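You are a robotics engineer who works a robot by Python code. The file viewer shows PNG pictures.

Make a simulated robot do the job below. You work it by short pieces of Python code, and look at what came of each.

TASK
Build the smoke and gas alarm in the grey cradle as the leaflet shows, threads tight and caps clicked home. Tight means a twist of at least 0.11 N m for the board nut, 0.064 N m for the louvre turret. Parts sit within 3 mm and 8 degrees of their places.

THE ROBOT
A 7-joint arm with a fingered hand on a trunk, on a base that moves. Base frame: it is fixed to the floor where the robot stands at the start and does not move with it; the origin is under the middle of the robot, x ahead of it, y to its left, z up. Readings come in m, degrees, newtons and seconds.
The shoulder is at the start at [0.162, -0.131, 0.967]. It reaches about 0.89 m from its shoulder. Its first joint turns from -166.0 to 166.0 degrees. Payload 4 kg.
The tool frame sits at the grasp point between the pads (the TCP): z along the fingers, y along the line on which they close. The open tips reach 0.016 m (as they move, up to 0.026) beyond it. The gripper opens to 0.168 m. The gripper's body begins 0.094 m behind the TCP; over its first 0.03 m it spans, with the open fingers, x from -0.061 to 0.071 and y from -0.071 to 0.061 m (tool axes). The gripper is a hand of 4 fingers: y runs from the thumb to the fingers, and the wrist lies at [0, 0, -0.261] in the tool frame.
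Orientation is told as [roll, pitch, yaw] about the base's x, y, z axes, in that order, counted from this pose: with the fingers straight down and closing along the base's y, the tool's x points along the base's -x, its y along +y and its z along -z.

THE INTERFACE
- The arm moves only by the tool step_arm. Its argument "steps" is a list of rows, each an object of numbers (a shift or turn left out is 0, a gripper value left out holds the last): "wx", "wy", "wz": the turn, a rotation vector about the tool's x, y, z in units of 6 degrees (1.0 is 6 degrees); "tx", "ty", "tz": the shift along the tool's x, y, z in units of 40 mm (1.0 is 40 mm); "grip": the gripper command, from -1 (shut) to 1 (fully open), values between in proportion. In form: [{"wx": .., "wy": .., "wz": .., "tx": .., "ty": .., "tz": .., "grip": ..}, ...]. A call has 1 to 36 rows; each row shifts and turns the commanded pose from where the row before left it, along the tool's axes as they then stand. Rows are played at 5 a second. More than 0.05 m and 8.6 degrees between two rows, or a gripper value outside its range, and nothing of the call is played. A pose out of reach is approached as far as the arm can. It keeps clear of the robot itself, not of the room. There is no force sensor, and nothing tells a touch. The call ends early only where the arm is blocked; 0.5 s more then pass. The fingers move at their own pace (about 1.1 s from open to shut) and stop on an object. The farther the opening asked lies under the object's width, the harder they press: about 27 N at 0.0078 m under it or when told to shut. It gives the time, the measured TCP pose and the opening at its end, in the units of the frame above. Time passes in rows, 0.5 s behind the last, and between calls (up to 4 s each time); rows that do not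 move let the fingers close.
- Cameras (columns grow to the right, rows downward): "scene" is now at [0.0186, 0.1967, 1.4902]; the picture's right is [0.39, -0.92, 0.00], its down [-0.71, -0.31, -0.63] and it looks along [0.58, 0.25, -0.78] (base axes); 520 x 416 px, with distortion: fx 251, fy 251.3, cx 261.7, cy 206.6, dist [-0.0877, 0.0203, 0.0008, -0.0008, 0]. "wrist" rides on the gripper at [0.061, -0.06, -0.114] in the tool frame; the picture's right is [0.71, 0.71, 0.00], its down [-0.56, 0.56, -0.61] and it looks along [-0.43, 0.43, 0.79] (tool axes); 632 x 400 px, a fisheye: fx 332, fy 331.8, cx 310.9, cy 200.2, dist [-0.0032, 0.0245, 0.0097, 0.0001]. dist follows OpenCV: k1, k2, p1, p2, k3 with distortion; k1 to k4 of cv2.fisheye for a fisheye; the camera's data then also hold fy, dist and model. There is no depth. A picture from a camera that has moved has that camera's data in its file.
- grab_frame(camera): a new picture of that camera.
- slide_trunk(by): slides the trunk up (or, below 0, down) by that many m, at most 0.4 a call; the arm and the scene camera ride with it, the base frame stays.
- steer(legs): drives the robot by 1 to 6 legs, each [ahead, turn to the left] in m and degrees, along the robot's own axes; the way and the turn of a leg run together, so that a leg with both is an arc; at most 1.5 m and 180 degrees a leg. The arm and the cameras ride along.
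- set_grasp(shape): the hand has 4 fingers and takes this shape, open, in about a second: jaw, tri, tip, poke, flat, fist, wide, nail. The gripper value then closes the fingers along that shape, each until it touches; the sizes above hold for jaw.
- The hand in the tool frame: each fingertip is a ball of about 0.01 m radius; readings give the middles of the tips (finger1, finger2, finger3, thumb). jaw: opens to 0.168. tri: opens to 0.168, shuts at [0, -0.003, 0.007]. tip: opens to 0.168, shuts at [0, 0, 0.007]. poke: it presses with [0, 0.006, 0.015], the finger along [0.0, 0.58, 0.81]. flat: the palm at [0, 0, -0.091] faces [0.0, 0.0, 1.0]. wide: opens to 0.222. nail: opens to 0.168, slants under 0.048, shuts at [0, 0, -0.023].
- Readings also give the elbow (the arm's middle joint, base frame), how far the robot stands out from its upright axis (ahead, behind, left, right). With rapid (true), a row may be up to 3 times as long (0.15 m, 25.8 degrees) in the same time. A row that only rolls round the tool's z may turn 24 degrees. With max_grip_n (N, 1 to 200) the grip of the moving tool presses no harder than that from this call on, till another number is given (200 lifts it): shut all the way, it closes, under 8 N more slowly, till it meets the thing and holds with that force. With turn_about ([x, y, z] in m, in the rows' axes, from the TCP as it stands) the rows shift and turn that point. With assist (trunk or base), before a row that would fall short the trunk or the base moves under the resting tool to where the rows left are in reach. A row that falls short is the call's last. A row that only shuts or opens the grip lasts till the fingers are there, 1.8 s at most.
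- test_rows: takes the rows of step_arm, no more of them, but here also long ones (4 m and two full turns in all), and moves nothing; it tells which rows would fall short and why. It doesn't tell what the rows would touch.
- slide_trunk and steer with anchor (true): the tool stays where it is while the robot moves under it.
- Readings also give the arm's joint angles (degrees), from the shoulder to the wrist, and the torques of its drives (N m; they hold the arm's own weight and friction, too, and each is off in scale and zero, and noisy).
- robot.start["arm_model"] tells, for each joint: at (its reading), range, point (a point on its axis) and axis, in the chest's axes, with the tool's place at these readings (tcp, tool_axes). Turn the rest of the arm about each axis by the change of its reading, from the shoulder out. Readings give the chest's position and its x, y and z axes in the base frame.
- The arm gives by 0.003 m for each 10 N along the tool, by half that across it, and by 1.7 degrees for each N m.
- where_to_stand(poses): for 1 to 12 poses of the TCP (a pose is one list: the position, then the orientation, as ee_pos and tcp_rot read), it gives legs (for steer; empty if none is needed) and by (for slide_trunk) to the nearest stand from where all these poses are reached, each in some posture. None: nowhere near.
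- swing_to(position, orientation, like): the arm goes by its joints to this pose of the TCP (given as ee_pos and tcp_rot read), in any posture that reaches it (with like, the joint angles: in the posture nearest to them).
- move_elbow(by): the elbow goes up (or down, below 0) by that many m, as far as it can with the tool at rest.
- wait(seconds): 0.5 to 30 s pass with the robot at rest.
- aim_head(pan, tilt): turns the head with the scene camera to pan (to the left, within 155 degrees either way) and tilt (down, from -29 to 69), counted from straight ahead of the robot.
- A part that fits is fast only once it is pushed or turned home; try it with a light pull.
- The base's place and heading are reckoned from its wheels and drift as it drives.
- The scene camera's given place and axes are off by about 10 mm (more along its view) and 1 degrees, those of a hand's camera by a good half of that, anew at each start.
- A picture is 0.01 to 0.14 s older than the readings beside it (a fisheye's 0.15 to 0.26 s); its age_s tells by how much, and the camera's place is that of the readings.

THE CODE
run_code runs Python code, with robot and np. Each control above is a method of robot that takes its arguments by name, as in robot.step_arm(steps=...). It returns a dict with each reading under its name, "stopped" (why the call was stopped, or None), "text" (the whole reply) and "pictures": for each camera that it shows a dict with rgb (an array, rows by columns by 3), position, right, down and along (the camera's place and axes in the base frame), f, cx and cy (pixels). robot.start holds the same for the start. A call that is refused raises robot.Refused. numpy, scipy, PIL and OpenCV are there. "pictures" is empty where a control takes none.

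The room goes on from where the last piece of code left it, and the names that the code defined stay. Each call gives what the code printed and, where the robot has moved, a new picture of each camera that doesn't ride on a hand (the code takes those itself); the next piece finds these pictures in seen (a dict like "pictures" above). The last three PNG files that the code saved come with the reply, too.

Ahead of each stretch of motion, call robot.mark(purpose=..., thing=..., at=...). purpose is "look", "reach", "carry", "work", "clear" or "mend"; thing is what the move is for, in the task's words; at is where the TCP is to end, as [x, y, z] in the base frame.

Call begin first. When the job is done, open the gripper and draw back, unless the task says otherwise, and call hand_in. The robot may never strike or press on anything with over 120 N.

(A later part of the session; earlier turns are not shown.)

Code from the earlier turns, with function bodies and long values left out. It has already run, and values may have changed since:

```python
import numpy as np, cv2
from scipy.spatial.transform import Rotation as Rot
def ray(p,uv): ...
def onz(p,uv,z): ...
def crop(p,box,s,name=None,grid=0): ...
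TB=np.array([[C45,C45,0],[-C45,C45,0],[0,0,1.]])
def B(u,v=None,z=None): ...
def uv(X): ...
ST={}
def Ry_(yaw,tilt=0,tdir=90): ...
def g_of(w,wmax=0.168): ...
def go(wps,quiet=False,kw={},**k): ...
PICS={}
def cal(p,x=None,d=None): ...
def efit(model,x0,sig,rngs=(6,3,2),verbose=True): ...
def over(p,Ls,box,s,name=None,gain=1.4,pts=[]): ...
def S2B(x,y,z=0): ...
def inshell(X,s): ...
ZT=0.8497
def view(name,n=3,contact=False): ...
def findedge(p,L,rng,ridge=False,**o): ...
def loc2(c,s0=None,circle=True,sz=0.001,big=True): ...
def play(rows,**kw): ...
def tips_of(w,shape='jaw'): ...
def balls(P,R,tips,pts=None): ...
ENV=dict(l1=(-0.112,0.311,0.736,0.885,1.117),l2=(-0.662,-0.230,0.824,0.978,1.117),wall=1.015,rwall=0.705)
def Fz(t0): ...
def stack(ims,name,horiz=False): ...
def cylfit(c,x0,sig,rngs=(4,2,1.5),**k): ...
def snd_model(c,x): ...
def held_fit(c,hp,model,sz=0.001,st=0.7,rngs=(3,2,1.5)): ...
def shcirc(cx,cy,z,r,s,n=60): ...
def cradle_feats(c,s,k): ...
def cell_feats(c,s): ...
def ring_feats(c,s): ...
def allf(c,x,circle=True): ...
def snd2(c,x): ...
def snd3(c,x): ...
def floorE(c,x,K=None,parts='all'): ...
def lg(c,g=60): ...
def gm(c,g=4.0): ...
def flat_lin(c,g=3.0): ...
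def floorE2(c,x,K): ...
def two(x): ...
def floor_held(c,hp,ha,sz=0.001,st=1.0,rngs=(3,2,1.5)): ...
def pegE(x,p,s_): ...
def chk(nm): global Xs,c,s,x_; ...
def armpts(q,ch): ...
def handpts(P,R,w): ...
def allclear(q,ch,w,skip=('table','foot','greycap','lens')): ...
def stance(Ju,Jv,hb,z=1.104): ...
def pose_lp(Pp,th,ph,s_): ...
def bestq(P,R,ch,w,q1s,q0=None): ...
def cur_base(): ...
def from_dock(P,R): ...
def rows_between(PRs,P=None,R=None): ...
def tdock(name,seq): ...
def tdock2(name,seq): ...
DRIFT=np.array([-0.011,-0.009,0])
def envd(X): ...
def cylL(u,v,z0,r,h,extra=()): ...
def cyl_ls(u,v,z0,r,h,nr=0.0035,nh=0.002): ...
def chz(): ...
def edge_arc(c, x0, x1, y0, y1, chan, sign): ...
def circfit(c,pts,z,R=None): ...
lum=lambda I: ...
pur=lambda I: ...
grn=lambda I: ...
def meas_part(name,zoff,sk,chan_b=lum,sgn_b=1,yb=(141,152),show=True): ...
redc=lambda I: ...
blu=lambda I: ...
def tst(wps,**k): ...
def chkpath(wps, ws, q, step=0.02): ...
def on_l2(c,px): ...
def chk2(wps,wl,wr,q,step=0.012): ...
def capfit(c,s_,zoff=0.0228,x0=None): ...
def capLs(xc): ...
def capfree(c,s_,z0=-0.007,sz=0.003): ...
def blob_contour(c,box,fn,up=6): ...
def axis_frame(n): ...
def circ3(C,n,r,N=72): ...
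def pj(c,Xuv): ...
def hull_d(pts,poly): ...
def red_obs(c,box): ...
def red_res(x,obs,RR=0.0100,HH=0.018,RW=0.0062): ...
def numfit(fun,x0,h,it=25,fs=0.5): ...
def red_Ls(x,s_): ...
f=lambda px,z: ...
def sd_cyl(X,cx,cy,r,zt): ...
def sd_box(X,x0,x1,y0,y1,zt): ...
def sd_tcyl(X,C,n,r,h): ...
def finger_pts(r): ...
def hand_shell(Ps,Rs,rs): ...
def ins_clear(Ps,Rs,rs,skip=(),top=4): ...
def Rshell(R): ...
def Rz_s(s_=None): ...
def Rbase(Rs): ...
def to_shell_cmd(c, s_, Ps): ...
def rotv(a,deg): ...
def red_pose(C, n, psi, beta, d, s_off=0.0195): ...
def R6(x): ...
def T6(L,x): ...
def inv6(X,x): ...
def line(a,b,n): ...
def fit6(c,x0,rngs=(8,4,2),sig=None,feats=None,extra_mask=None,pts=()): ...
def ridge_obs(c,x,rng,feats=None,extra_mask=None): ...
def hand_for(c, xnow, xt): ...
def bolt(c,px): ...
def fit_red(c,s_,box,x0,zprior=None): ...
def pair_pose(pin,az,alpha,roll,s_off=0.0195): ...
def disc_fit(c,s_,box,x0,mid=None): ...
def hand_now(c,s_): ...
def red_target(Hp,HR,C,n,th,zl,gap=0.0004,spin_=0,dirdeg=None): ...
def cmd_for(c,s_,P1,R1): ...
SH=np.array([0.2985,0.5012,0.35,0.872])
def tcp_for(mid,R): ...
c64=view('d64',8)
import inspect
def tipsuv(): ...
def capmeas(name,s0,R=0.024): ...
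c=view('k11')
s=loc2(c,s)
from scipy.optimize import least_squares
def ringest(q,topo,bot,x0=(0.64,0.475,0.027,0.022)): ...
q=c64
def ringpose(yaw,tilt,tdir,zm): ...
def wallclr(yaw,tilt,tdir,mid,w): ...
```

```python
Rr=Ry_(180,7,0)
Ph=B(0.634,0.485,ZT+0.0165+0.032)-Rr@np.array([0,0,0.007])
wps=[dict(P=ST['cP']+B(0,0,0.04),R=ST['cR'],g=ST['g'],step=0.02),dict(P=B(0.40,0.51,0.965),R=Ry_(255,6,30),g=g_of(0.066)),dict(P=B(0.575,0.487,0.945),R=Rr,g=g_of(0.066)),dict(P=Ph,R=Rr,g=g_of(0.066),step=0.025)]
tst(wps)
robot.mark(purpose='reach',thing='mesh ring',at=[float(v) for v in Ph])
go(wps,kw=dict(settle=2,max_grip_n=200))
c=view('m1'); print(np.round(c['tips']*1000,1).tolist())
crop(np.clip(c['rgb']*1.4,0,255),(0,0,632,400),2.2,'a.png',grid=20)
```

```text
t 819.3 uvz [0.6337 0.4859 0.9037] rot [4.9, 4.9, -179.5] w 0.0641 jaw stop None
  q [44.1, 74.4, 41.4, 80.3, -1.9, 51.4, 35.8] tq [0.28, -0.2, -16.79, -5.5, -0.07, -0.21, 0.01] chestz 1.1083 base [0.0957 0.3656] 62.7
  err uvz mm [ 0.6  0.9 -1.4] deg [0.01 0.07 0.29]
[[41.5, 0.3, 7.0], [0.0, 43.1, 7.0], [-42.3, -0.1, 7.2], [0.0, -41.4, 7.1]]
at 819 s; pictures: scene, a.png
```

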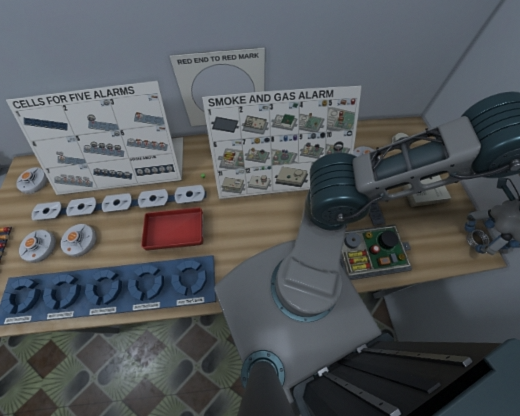

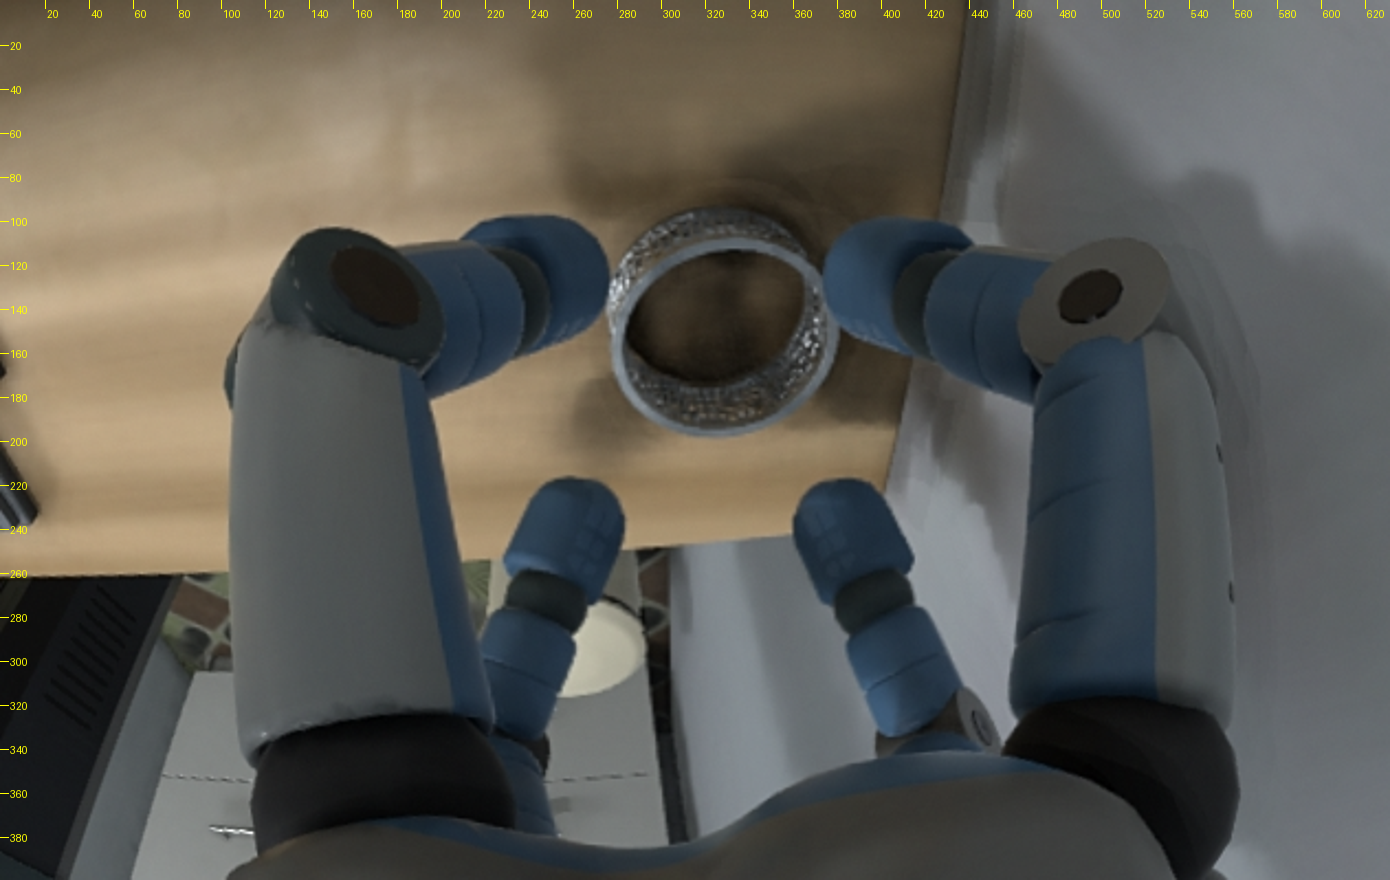

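```python
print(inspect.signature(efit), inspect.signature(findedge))
def ringLs(x,c):
    # x: u,v,z0,Ro,Ri,h,tu,tv
    u,v,z0,Ro,Ri,h,tu,tv=x
    ax=np.array([tu,tv,1.]);ax/=np.linalg.norm(ax);e1=np.cross([0,1,0],ax);e1/=np.linalg.norm(e1);e2=np.cross(ax,e1)
    cp=uv(c['position']);a0=np.degrees(np.arctan2(cp[1]-v,cp[0]-u))
    def C(r,hh,a1,a2,n):
        a=np.radians(np.linspace(a0+a1,a0+a2,n));return np.array([u,v,z0])+hh*ax+r*(np.cos(a)[:,None]*e1+np.sin(a)[:,None]*e2)
    return [C(Ro,h,70,290,40),C(Ri,h,-70,70,26),C(Ro,0,-50,50,18),C(Ri,0,125,235,16),C(Ro,h,-60,60,20)]
def ringfit(c,x0,sig,rngs=(4,2,1.5),use=(0,1,2,3)):
    return efit(lambda x:[(c,L,{}) for i,L in enumerate(ringLs(x,c)) if i in use],x0,sig,rngs)
e=ringest(c,[(325,108),(277.5,155),(325,197.5),(380,150),(295,118),(360,117),(290,185),(365,182)],[(325,93.5),(300,99),(350,99)]);print(e)
x=ringfit(c,[e[0][0],e[0][1],ZT,e[0][2],e[0][2]-0.0025,e[0][3],0,0],[.002,.002,0,.001,.001,.002,0,0],rngs=(2.5,1.5))
over(c,ringLs(x,c),(260,80,400,210),7,'a.png',gain=1.8)
print(uv(onz(c,np.array([(437,5),(427,95),(413,175),(402,222)]),ZT)))
```

```text
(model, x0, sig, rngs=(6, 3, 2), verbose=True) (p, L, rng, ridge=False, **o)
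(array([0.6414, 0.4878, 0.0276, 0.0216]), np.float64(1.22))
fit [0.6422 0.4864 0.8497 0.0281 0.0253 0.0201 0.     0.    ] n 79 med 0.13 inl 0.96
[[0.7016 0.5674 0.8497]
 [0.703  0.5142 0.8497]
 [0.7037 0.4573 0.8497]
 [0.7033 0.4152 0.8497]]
at 819 s; pictures: a.png
```

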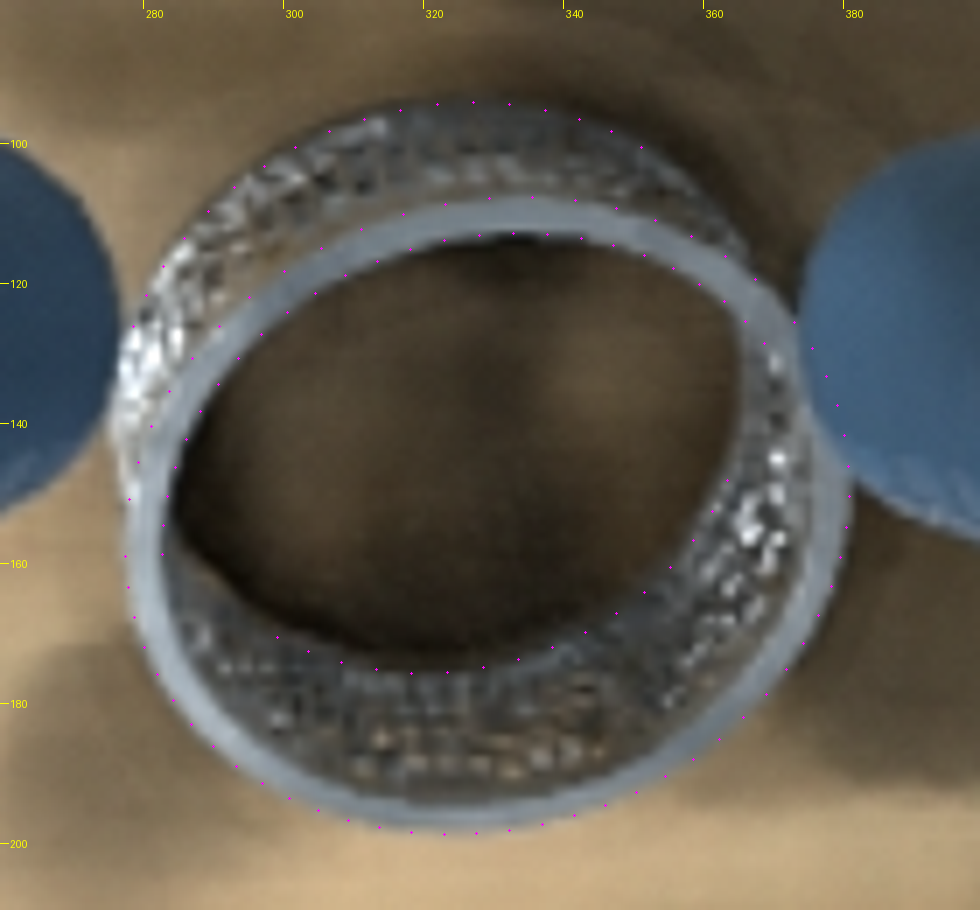

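```python
xr=x.copy()
T=uv(c['tP']+c['tips']@c['tR'].T);print(T.mean(0))
d=np.array([xr[0]-0.0006,xr[1],ZT+0.0168])-T.mean(0);print(d)
P=ST['cP']+B(d)
robot.mark(purpose='reach',thing='mesh ring',at=[float(v) for v in P])
go([dict(P=ST['cP']+B(d[0],d[1],-0.007),R=ST['cR'],step=0.008),dict(P=P,R=ST['cR'],step=0.01)],kw=dict(settle=2),quiet=True)
c=view('m2'); T=uv(c['tP']+c['tips']@c['tR'].T);print(T,T.mean(0),np.round(c['tips']*1000,1).tolist())
x=ringfit(c,xr,[.002,.002,0,.0005,.0005,.001,0,0],rngs=(4,2,1.5))
over(c,ringLs(x,c),(240,90,420,260),5,'a.png',gain=1.8)
```

```text
[0.634  0.4853 0.8978]
[ 0.0076  0.0012 -0.0313]
  err uvz mm [ 1.   3.1 -3.1] deg [0.01 0.07 0.29]
[[0.6712 0.5182 0.8676]
 [0.6724 0.4586 0.8678]
 [0.6113 0.4586 0.8615]
 [0.6128 0.5181 0.8604]] [0.6419 0.4884 0.8643] [[41.5, 0.3, 7.0], [0.0, 43.1, 7.0], [-43.2, -0.5, 5.9], [0.0, -41.4, 7.1]]
fit [0.6419 0.4885 0.8497 0.0279 0.0249 0.0195 0.     0.    ] n 77 med 0.15 inl 0.94
at 821 s; pictures: scene, a.png
```

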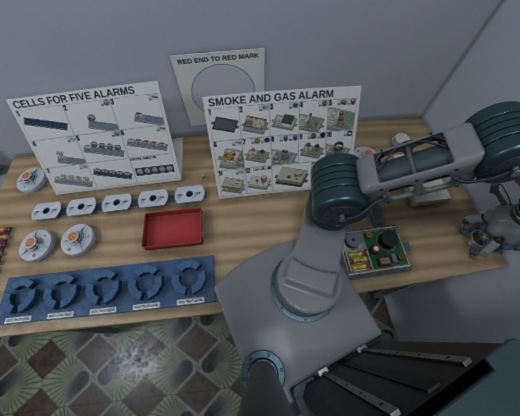

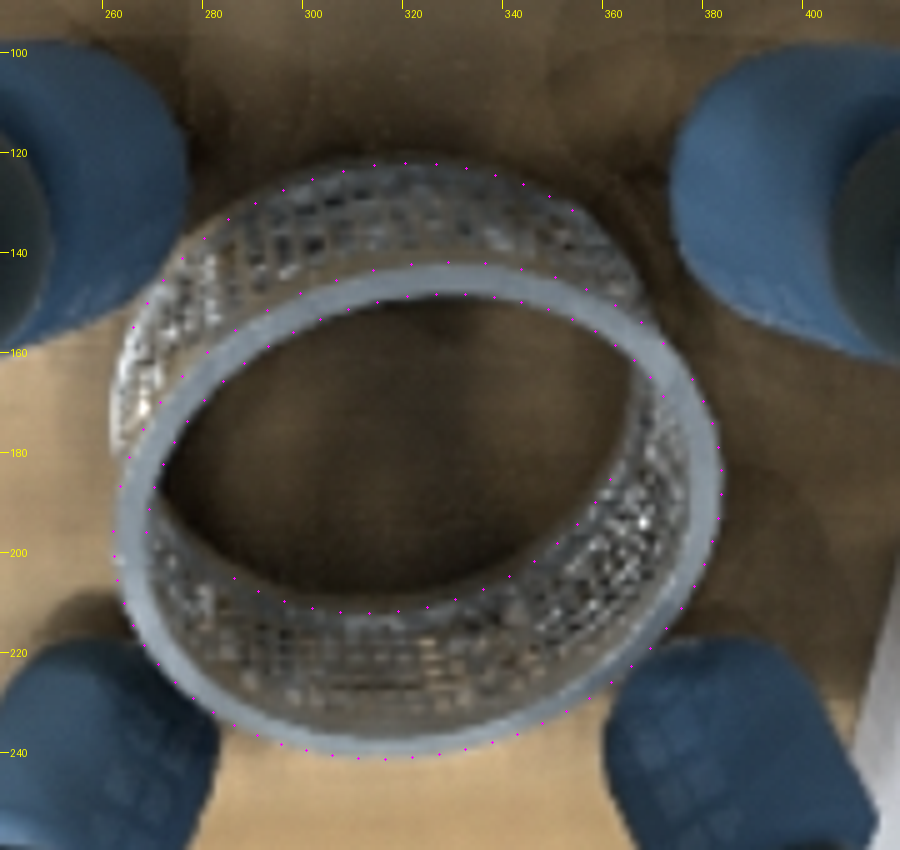

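```python
go([dict(P=ST['cP']+B(0,0,0.0028),R=ST['cR'],g=g_of(0.060),step=0.003)],quiet=True,kw=dict(max_grip_n=6))
r=play([dict(grip=-1)]*5,max_grip_n=6); ST['g']=-1
c=view('m3'); T=uv(c['tP']+c['tips']@c['tR'].T);print(T,T.mean(0),np.round(c['tips']*1000,1).tolist())
x=ringfit(c,[x[0],x[1],ZT,0.028,0.025,0.02,0,0],[.002,.002,0.001,.0003,.0003,.0005,0.02,0.02],rngs=(4,2,1.5))
over(c,ringLs(x,c),(240,90,420,260),5,'a.png',gain=1.8)
```

```text
err uvz mm [ 0.4  1.3 -3.3] deg [-0.13 -0.07  0.17]
t 823.9 q7 36.1 P [0.6412 0.4875 0.8733] err [ 0.4  1.3 -3.4] tq [0.13, -0.23, -17.65, -5.39, -0.03, -0.13, 0.0] tips [[36, 0, 6], [-1, 34, 7], [-34, 0, 7], [0, -35, 6]]
[[0.6662 0.5129 0.8702]
 [0.6643 0.4635 0.8691]
 [0.6165 0.4638 0.8633]
 [0.6156 0.5124 0.8641]] [0.6406 0.4881 0.8667] [[35.8, 0.4, 6.1], [-0.7, 33.8, 7.1], [-34.4, -0.5, 7.0], [-0.5, -35.4, 6.0]]
fit [ 0.6417  0.4877  0.8497  0.0279  0.0248  0.0206 -0.0074 -0.0212] n 55 med 0.18 inl 0.93
at 824 s; pictures: scene, a.png
```

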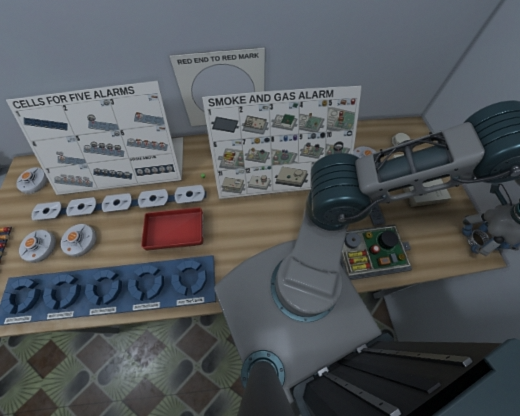

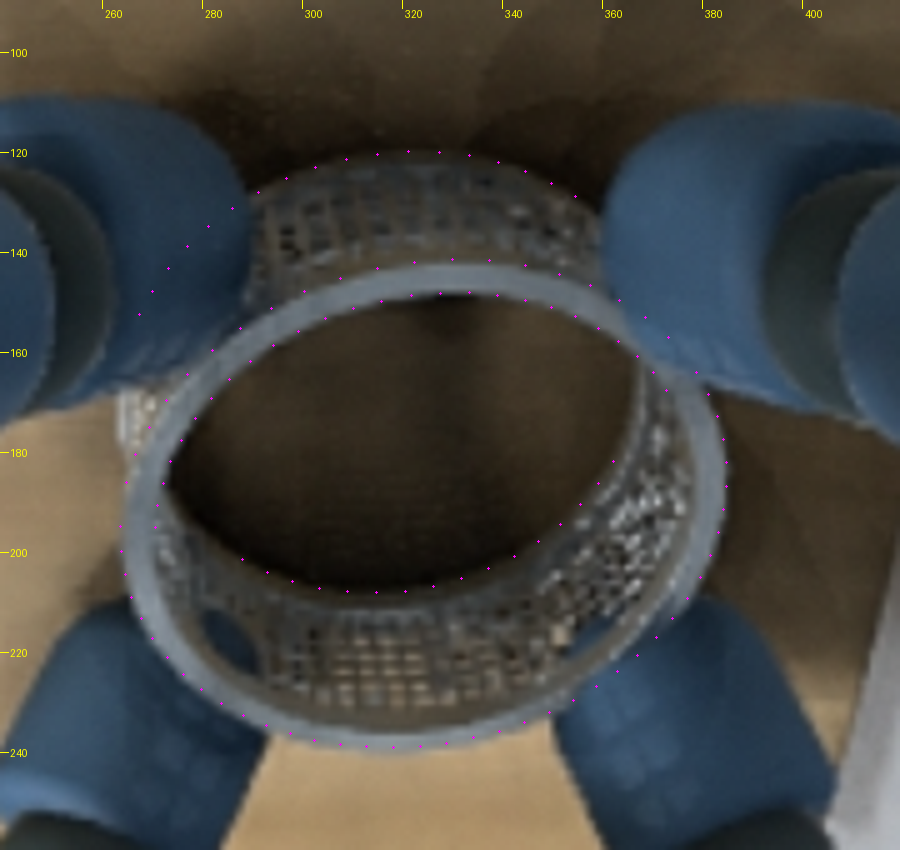

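```python
x=ringfit(c,[x[0],x[1],ZT,0.028,0.025,0.02,0,0],[.002,.002,0,.0003,.0003,.0005,0,0],rngs=(3,1.5))
mb=c['tR'].T@(B(x[0],x[1],x[2])-c['tP']); ma=c['tR'].T@np.array([0,0,1.]); print(mb,ma)
Rp=Ry_(279,7,99)
ch=S2B(0.0457,0.0175,0.033)
Ph=B(ch)-Rp@mb
wps=[dict(P=ST['cP']+B(-0.004,0,0.03),R=ST['cR'],g=-1,step=0.02),dict(P=B(0.58,0.493,0.945),R=Rr,g=-1),dict(P=B(0.37,0.516,0.945),R=Rp,g=-1),dict(P=Ph,R=Rp,g=-1,step=0.02)]
tst(wps)
robot.mark(purpose='carry',thing='mesh ring',at=[float(v) for v in Ph])
go(wps,kw=dict(settle=2,max_grip_n=4))
def ringmeas(name,s0):
    c=view(name); s=loc2(c,s0)
    Xb=uv(c['tP']+c['tR']@mb); ax=uv(c['tR']@ma); print('pred',inshell(Xb,s),'axis',ax,'tips',np.round(c['tips']*1000,1).tolist())
    x=ringfit(c,[Xb[0],Xb[1],Xb[2],0.028,0.025,0.02,ax[0],ax[1]],[.002,.002,0.001,.0002,.0002,.0003,0.03,0.03],rngs=(3,1.5))
    print('fit',inshell(x[:3],s))
    Lc=[shcirc(0.0457,0.0175,0.0235,0.024,s),shcirc(0.0457,0.0175,-0.002,0.0277,s)]
    im1=over(c,ringLs(x,c)+Lc,(240,70,400,250),4.5,None,gain=2); im2=crop(np.clip(c['rgb']*2.5,0,255),(240,70,400,250),4.5)
    stack([im1,im2],'a.png',horiz=True)
    return c,s,x
c,s,x=ringmeas('m4',SH)
```

```text
fit [0.6414 0.4876 0.8497 0.0279 0.0245 0.0213 0.     0.    ] n 61 med 0.19 inl 0.97
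[-0.0012 -0.001   0.0235] [ 0.0844  0.0885 -0.9925]
t 828.4 uvz [0.3451 0.5173 0.9258] rot [4.9, 5.3, -80.8] w 0.0517 jaw stop None
  q [13.2, 115.8, 10.0, 125.1, -9.2, 48.4, -68.4] tq [0.27, -0.42, -9.71, -4.85, -0.08, 0.19, 0.05] chestz 1.1083 base [0.0957 0.3656] 62.7
  err uvz mm [ 0.9 -0.3 -2.7] deg [ 0.16  0.33 -0.01]
fit [0.2976 0.5012 0.36   0.8709] n 71 med 0.24 inl 0.94
pred [0.0467 0.0166 0.0311] axis [ 0.0077 -0.0009  1.    ] tips [[35.8, 0.4, 6.1], [-0.7, 33.8, 7.1], [-34.4, -0.5, 7.0], [-0.5, -35.4, 6.0]]
fit [ 0.345   0.5186  0.9024  0.028   0.0251  0.0199  0.0105 -0.0066] n 56 med 0.16 inl 0.91
fit [0.0476 0.0171 0.0316]
at 828 s; pictures: scene, a.png
```

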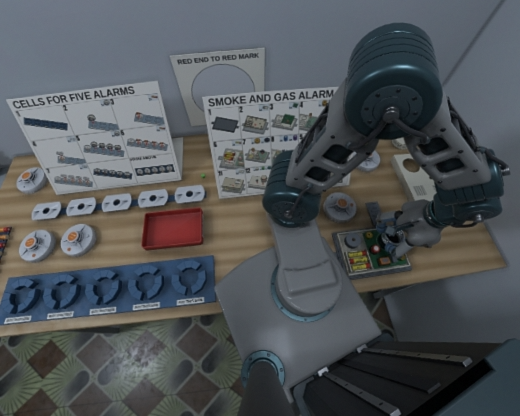

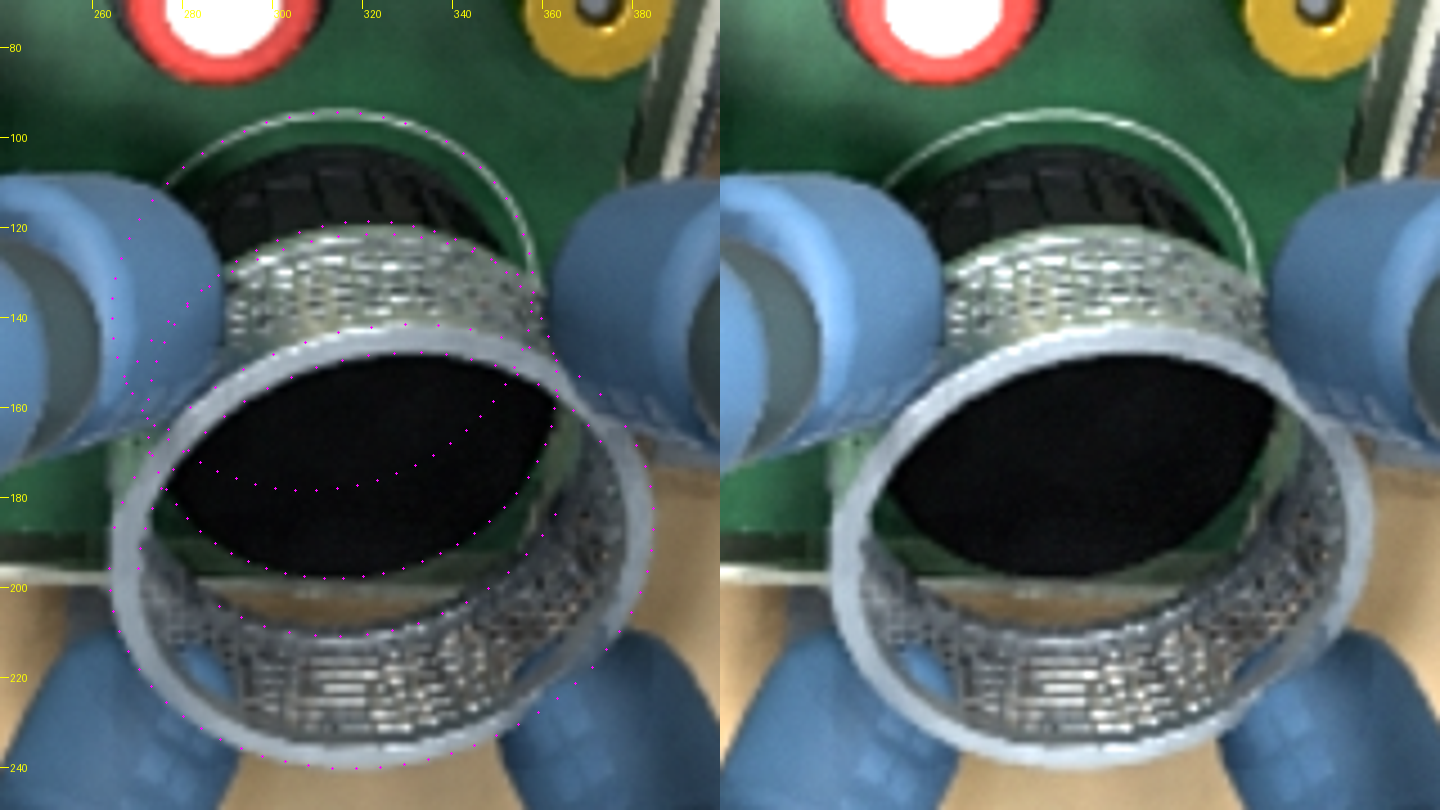

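```python
P=ST['cP']+B(-0.0015,0.0007,-0.0075)
go([dict(P=P,R=ST['cR'],g=-1,step=0.005)],kw=dict(settle=2),quiet=True)
t0=np.array(ST['r']['joint torques'])
c,s,x=ringmeas('m5',s)
```

```text
err uvz mm [ 0.3 -0.  -2.2] deg [ 0.1   0.24 -0.01]
fit [0.2979 0.5015 0.3832 0.8709] n 58 med 0.19 inl 0.97
pred [0.0446 0.0177 0.0242] axis [ 0.0073 -0.0008  1.    ] tips [[35.8, 0.4, 6.1], [-0.7, 33.8, 7.1], [-34.4, -0.5, 7.0], [-0.5, -35.4, 6.0]]
fit [ 0.3434  0.5201  0.8955  0.028   0.025   0.02    0.0037 -0.0096] n 61 med 0.2 inl 0.89
fit [0.0456 0.0183 0.0246]
at 830 s; pictures: scene, a.png
```

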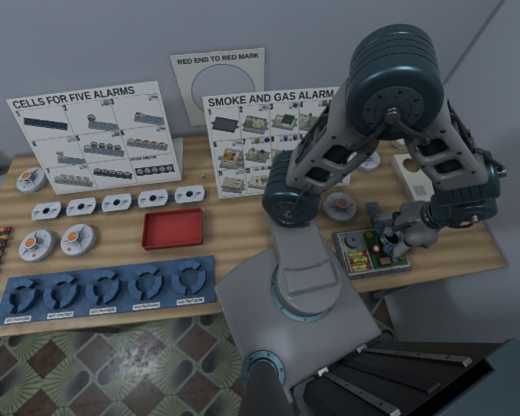

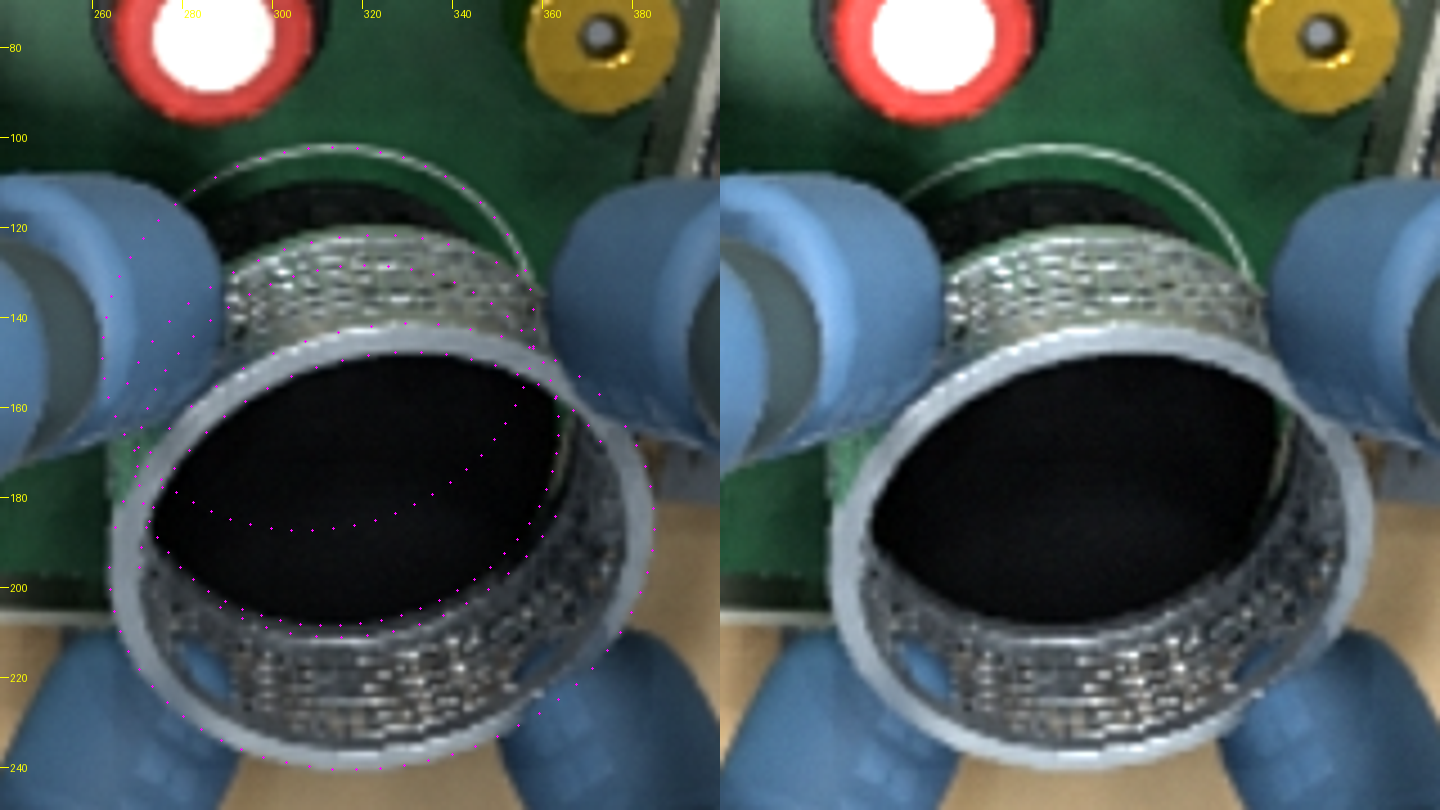

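```python
P=ST['cP']+B(0.0002,-0.0007,-0.009)
go([dict(P=ST['cP']+B(0.0002,-0.0007,-0.001),R=ST['cR'],g=-1,step=0.002),dict(P=P,R=ST['cR'],g=-1,step=0.004)],kw=dict(settle=1),quiet=True)
print('Fz',Fz(t0))
c,s,x=ringmeas('m6',s)
```

```text
err uvz mm [ 0.1  0.7 -1.5] deg [-0.1   0.14 -0.  ]
Fz [ 0.8 -0.2 -0.9]
fit [0.298  0.5016 0.44   0.8721] n 49 med 0.16 inl 0.96
pred [0.0449 0.0175 0.0158] axis [0.0035 0.0011 1.    ] tips [[36.4, 0.8, 6.3], [-0.7, 33.8, 7.1], [-34.4, -0.5, 7.0], [-0.5, -35.4, 6.0]]
fit [ 0.3447  0.5197  0.8874  0.028   0.0249  0.0199 -0.0589  0.0258] n 39 med 0.24 inl 0.87
fit [0.0469 0.0177 0.0154]
at 831 s; pictures: scene, a.png
```

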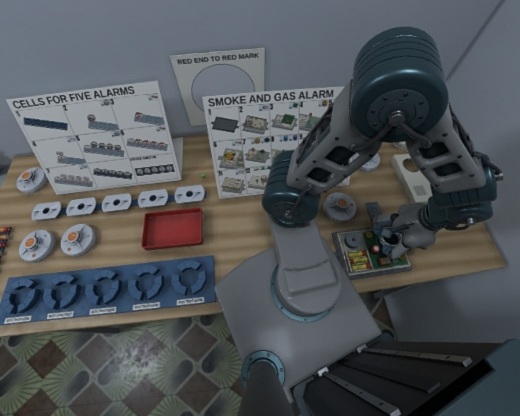

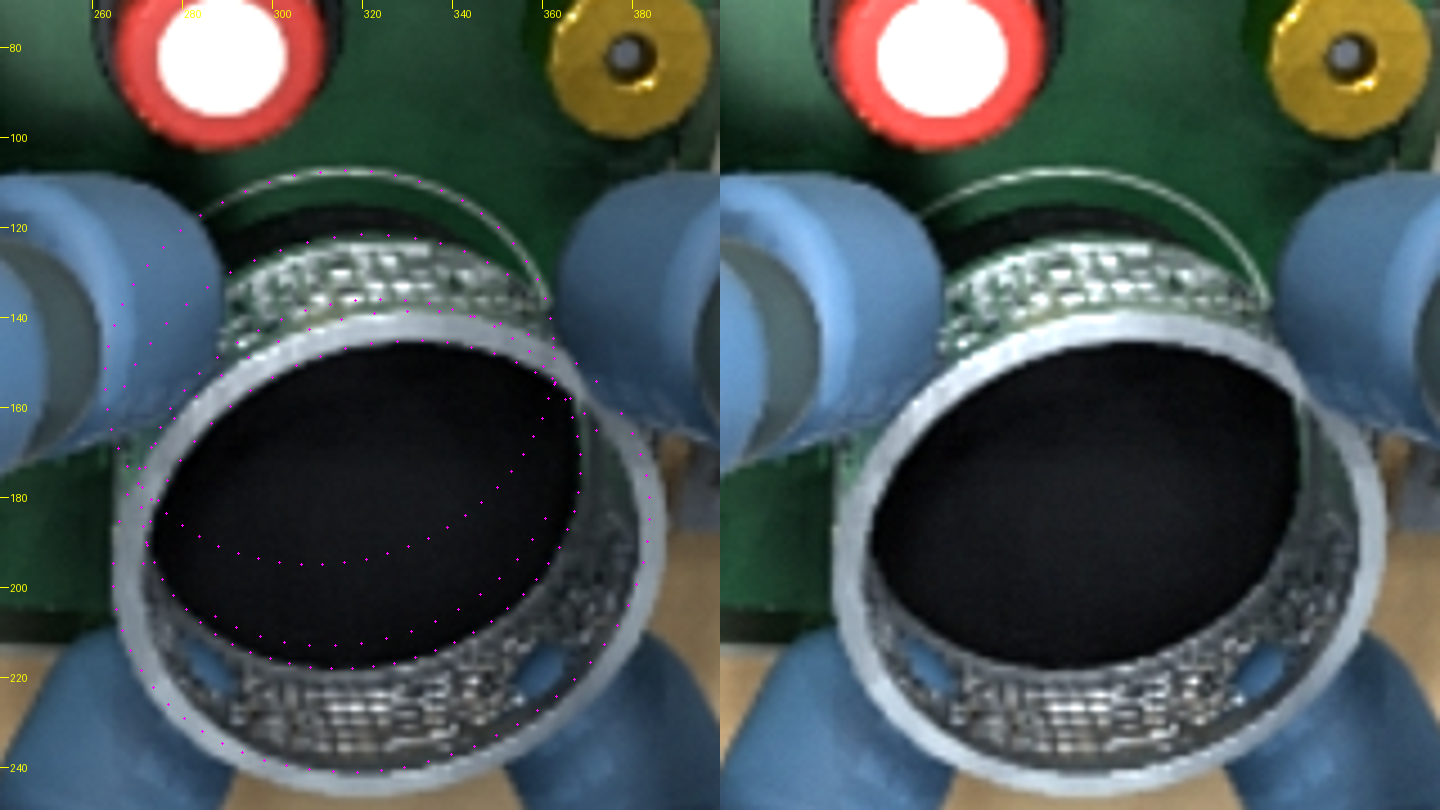

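```python
x0=x.copy();x0[6]=-0.12;x0[2]+=0.003
x=ringfit(c,x0,[.003,.003,0.003,.0001,.0001,.0002,0.1,0.1],rngs=(5,3,1.5),use=(0,1,2,4))
print(inshell(x[:3],s),np.degrees(x[6:]))
Lc=[shcirc(0.0457,0.0175,0.0235,0.024,s),shcirc(0.0457,0.0175,-0.002,0.0277,s)]
over(c,ringLs(x,c)+Lc,(250,100,400,255),6,'a.png',gain=2)
```

```text
fit [ 0.3459  0.5198  0.8869  0.0279  0.0249  0.0198 -0.0853  0.0271] n 52 med 0.22 inl 0.87
[0.048  0.0178 0.0148] [-4.887   1.5502]
at 831 s; pictures: a.png
```

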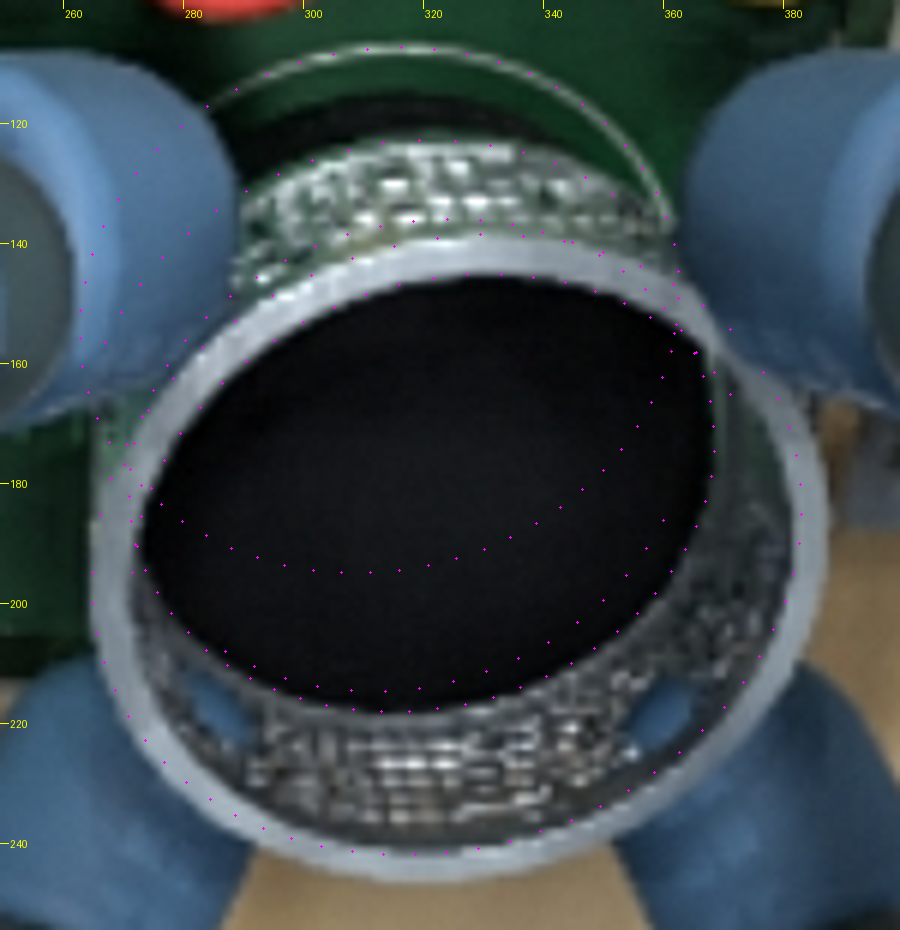

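```python
def ringpts(c,x0,sets):
    # sets: list of (radius,height,pixels)
    def res(y):
        u,v,z0,tu,tv=y; ax=np.array([tu,tv,1.]);ax/=np.linalg.norm(ax);o=uv(c['position']);out=[]
        for r_,h_,px in sets:
            d=uv(ray(c,np.array(px,float))).reshape(-1,3);C=np.array([u,v,z0])+h_*ax
            t=((C-o)@ax)/(d@ax);Y=o+d*t[:,None];out.append((np.linalg.norm(Y-C,axis=1)-r_)*1000)
        return np.concatenate(out)
    r=least_squares(res,[x0[0],x0[1],x0[2],x0[6],x0[7]],x_scale=[.001,.001,.001,.02,.02]);print('res',np.round(r.fun,1))
    return np.array([*r.x[:3],0.028,0.025,0.02,*r.x[3:]])
x=ringpts(c,x,[(0.028,0.02,[(320,246.5),(387.3,187),(264.3,195),(330,138.3),(283,234),(350,241),(381,211),(285,153)]),(0.025,0.02,[(330,145),(320,241),(380.5,187),(271,195)]),(0.028,0,[(322,122.5)])])
print(inshell(x[:3],s),np.degrees(x[6:]))
x=ringfit(c,x,[.003,.003,0.003,0,0,0,0.1,0.1],rngs=(1.5,1.2),use=(0,1,2,4))
print(inshell(x[:3],s),np.degrees(x[6:]))
over(c,ringLs(x,c)+Lc,(250,100,400,255),6,'a.png',gain=2)
```

```text
res [ 0.1  0.1 -0.2 -0.2  0.1  0.4 -0.4  0.2 -0.1 -0.3 -0.2 -0.2  0.4]
[0.0468 0.019  0.0187] [-6.5927 -3.6639]
fit [ 0.344   0.5204  0.8915  0.028   0.025   0.02   -0.1005 -0.0229] n 57 med 0.17 inl 0.98
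[0.0461 0.0184 0.0194] [-5.7589 -1.3103]
at 831 s; pictures: a.png
```

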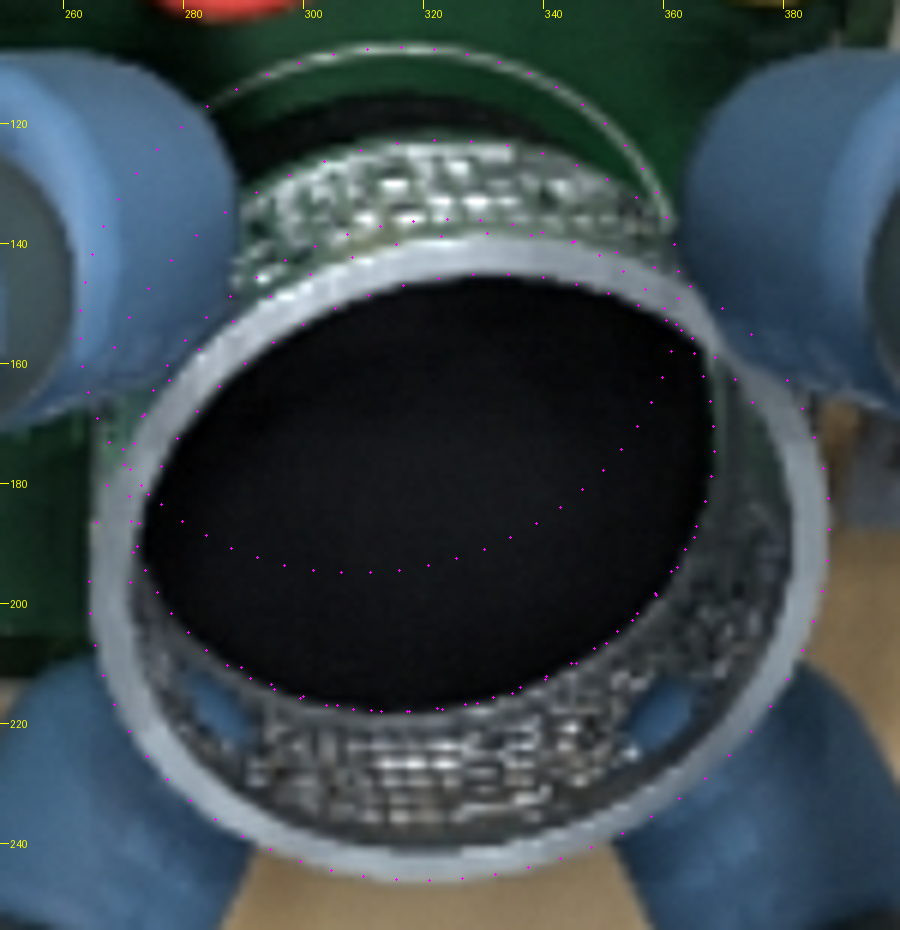

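```python
def rot_about(Pc,rv_bench,d=(0,0,0)):
    Q=Rot.from_rotvec(B(np.radians(rv_bench))).as_matrix()
    Pm=ST['P']; return ST['cP']+(Q@(Pm-B(Pc))+B(Pc)-Pm)+B(d), Q@ST['cR']
cb=x[:3].copy()
P1,R1=rot_about(cb,[0,0,0],(0.0012,-0.0003,0.0004))
P2,R2=rot_about(cb,[0,4,0],(0.0012,-0.0003,-0.003))
print(uv(R2@ST['cR'].T@B(np.array([x[6],x[7],1]))))
robot.mark(purpose='carry',thing='mesh ring',at=[float(v) for v in P2])
mb=c['tR'].T@(B(x[:3])-c['tP']); ma=c['tR'].T@B(np.array([x[6],x[7],1])); ma/=np.linalg.norm(ma)
go([dict(P=P1,R=R1,g=-1,step=0.001),dict(P=P2,R=R2,g=-1,step=0.002,astep=2)],kw=dict(settle=1),quiet=True)
print('Fz',Fz(t0))
c,s,x=ringmeas('m7',s)
```

```text
[-0.0305 -0.0229  1.0046]
  err uvz mm [ 0.7  1.4 -2.1] deg [ 0.07  0.09 -0.04]
Fz [-0.   0.  -1.1]
fit [0.2982 0.5017 0.438  0.8725] n 52 med 0.25 inl 0.92
pred [0.0469 0.0185 0.0159] axis [-0.0301 -0.0236  0.9993] tips [[36.4, 0.8, 6.3], [-0.7, 33.8, 7.1], [-33.5, 0.0, 5.9], [-0.5, -35.4, 6.0]]
fit [ 0.3451  0.5206  0.8885  0.028   0.0251  0.02   -0.0312 -0.0309] n 48 med 0.13 inl 1.0
fit [0.047  0.0185 0.016 ]
at 833 s; pictures: scene, a.png
```

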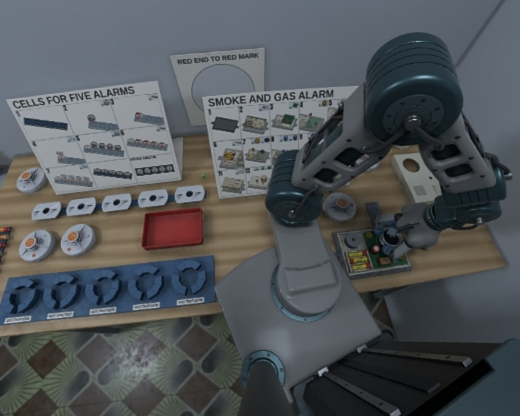

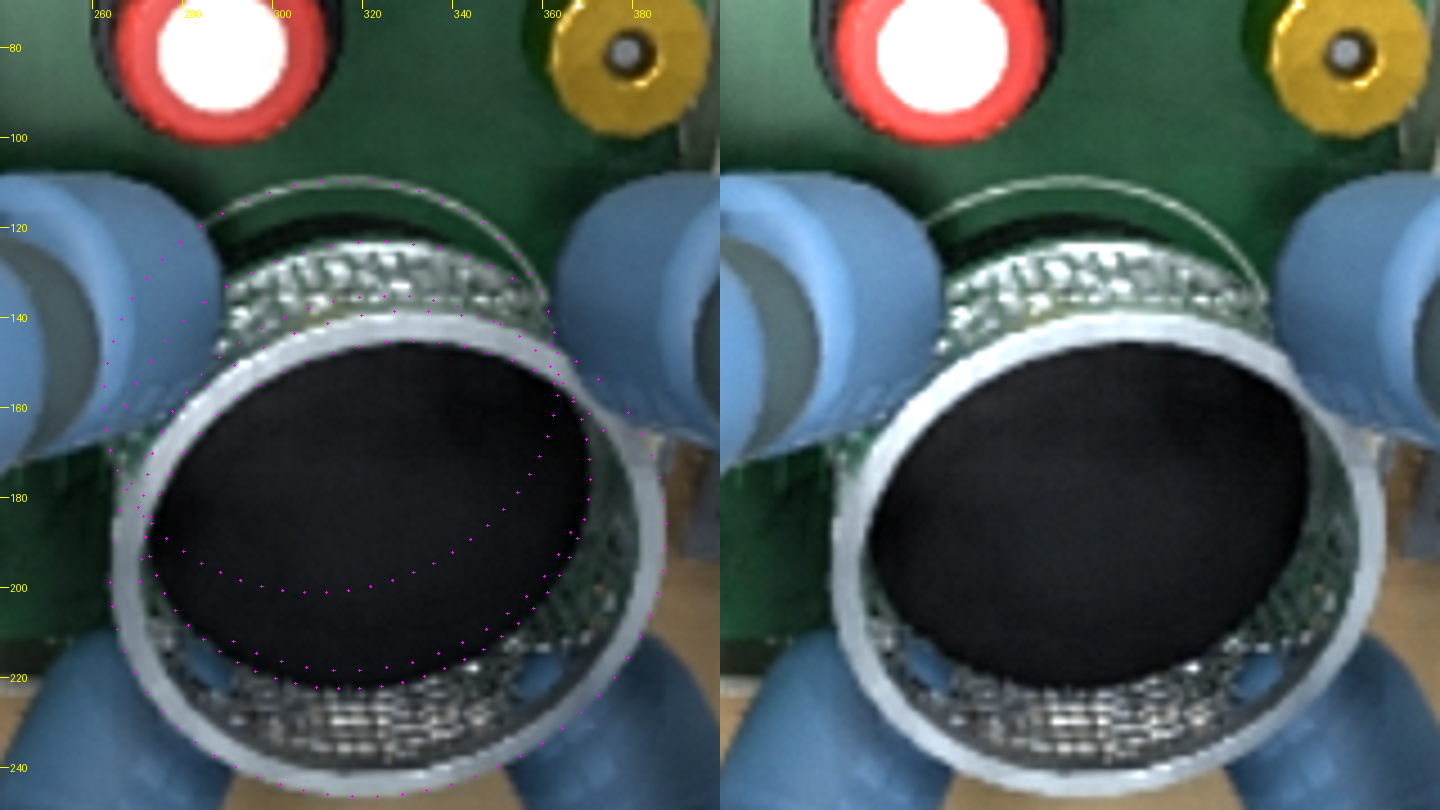

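```python
Ps,Rs=hand_now(c,s); print(Ps, np.round(Ps+c['tips']@Rs.T,4))
rr=[np.hypot(*t[:2]) for t in c['tips']]
for dz in (-0.008,-0.010,-0.012,-0.014):
    Pq=Ps+[-0.0008,-0.0006,dz]
    print(dz,ins_clear(Pq,Rs,rr,skip=('floor','purple','blue'),top=3),ins_clear(Pq,Rs,[0.0395]*4,skip=('floor','purple','blue'),top=3))
```

```text
[0.0471 0.0163 0.0358] [[ 0.0181  0.0391  0.0349]
 [ 0.0673  0.0437  0.0302]
 [ 0.0732 -0.0027  0.0252]
 [ 0.0257 -0.0116  0.0282]]
-0.008 [(4.9, 'red', 'f3.0'), (7.0, 'board', 'f2.0'), (8.1, 'brown', 'f3.1')] [(4.1, 'red', 'f3.0'), (5.2, 'brown', 'f3.0'), (6.1, 'board', 'f2.0')]
-0.01 [(4.6, 'red', 'f3.0'), (5.0, 'board', 'f2.0'), (6.8, 'brown', 'f3.1')] [(3.8, 'red', 'f3.0'), (4.1, 'board', 'f2.0'), (4.4, 'brown', 'f3.0')]
-0.012 [(3.0, 'board', 'f2.0'), (4.5, 'red', 'f3.0'), (5.6, 'brown', 'f3.1')] [(2.1, 'board', 'f2.0'), (3.1, 'brown', 'f3.1'), (3.8, 'red', 'f3.0')]
-0.014 [(1.0, 'board', 'f2.0'), (4.5, 'brown', 'f3.1'), (4.5, 'red', 'f3.0')] [(0.1, 'board', 'f2.0'), (1.8, 'brown', 'f3.1'), (2.4, 'rim', 'f2.0')]
at 833 s; pictures: none, as the robot has not moved
```

```python
mb=c['tR'].T@(B(x[:3])-c['tP']); ma=c['tR'].T@B(np.array([x[6],x[7],1])); ma/=np.linalg.norm(ma)
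P2,R2=rot_about(x[:3],[-1.0,0.7,0],(-0.0006,-0.0008,-0.0125))
print(uv(R2@ST['cR'].T@B(np.array([x[6],x[7],1]))))
go([dict(P=P2,R=R2,g=-1,step=0.005,astep=2)],kw=dict(settle=1),quiet=True)
print('Fz',Fz(t0))
c,s,x=ringmeas('m8',s)
Ps,Rs=hand_now(c,s); print(Ps, np.round(Ps+c['tips']@Rs.T,4))
print(ins_clear(Ps,Rs,[0.0395]*4,skip=('floor','purple','blue'),top=4))
```

```text
[-0.019  -0.0134  1.0007]
  err uvz mm [-0.5  0.8 -2.3] deg [ 0.41  0.   -0.02]
Fz [ 0.2  0.2 -2.2]
fit [0.3013 0.5009 0.1637 0.8729] n 44 med 0.19 inl 0.89
pred [0.0432 0.0181 0.0032] axis [-0.0199 -0.0159  0.9997] tips [[36.4, 0.8, 6.3], [0.1, 34.5, 6.6], [-33.5, 0.0, 5.9], [-0.5, -35.4, 6.0]]
fit [ 0.3448  0.5192  0.8758  0.028   0.025   0.0199 -0.0228 -0.0087] n 49 med 0.1 inl 0.96
fit [0.0435 0.0182 0.0029]
[0.0435 0.0162 0.023 ] [[ 0.0144  0.0388  0.022 ]
 [ 0.0633  0.0446  0.0174]
 [ 0.0696 -0.0029  0.0124]
 [ 0.0222 -0.0119  0.0161]]
[(1.3, 'board', 'f2.0'), (1.3, 'red', 'f3.0'), (2.9, 'nut1', 'f0.0'), (3.3, 'brown', 'f3.1')]
at 834 s; pictures: scene, a.png
```

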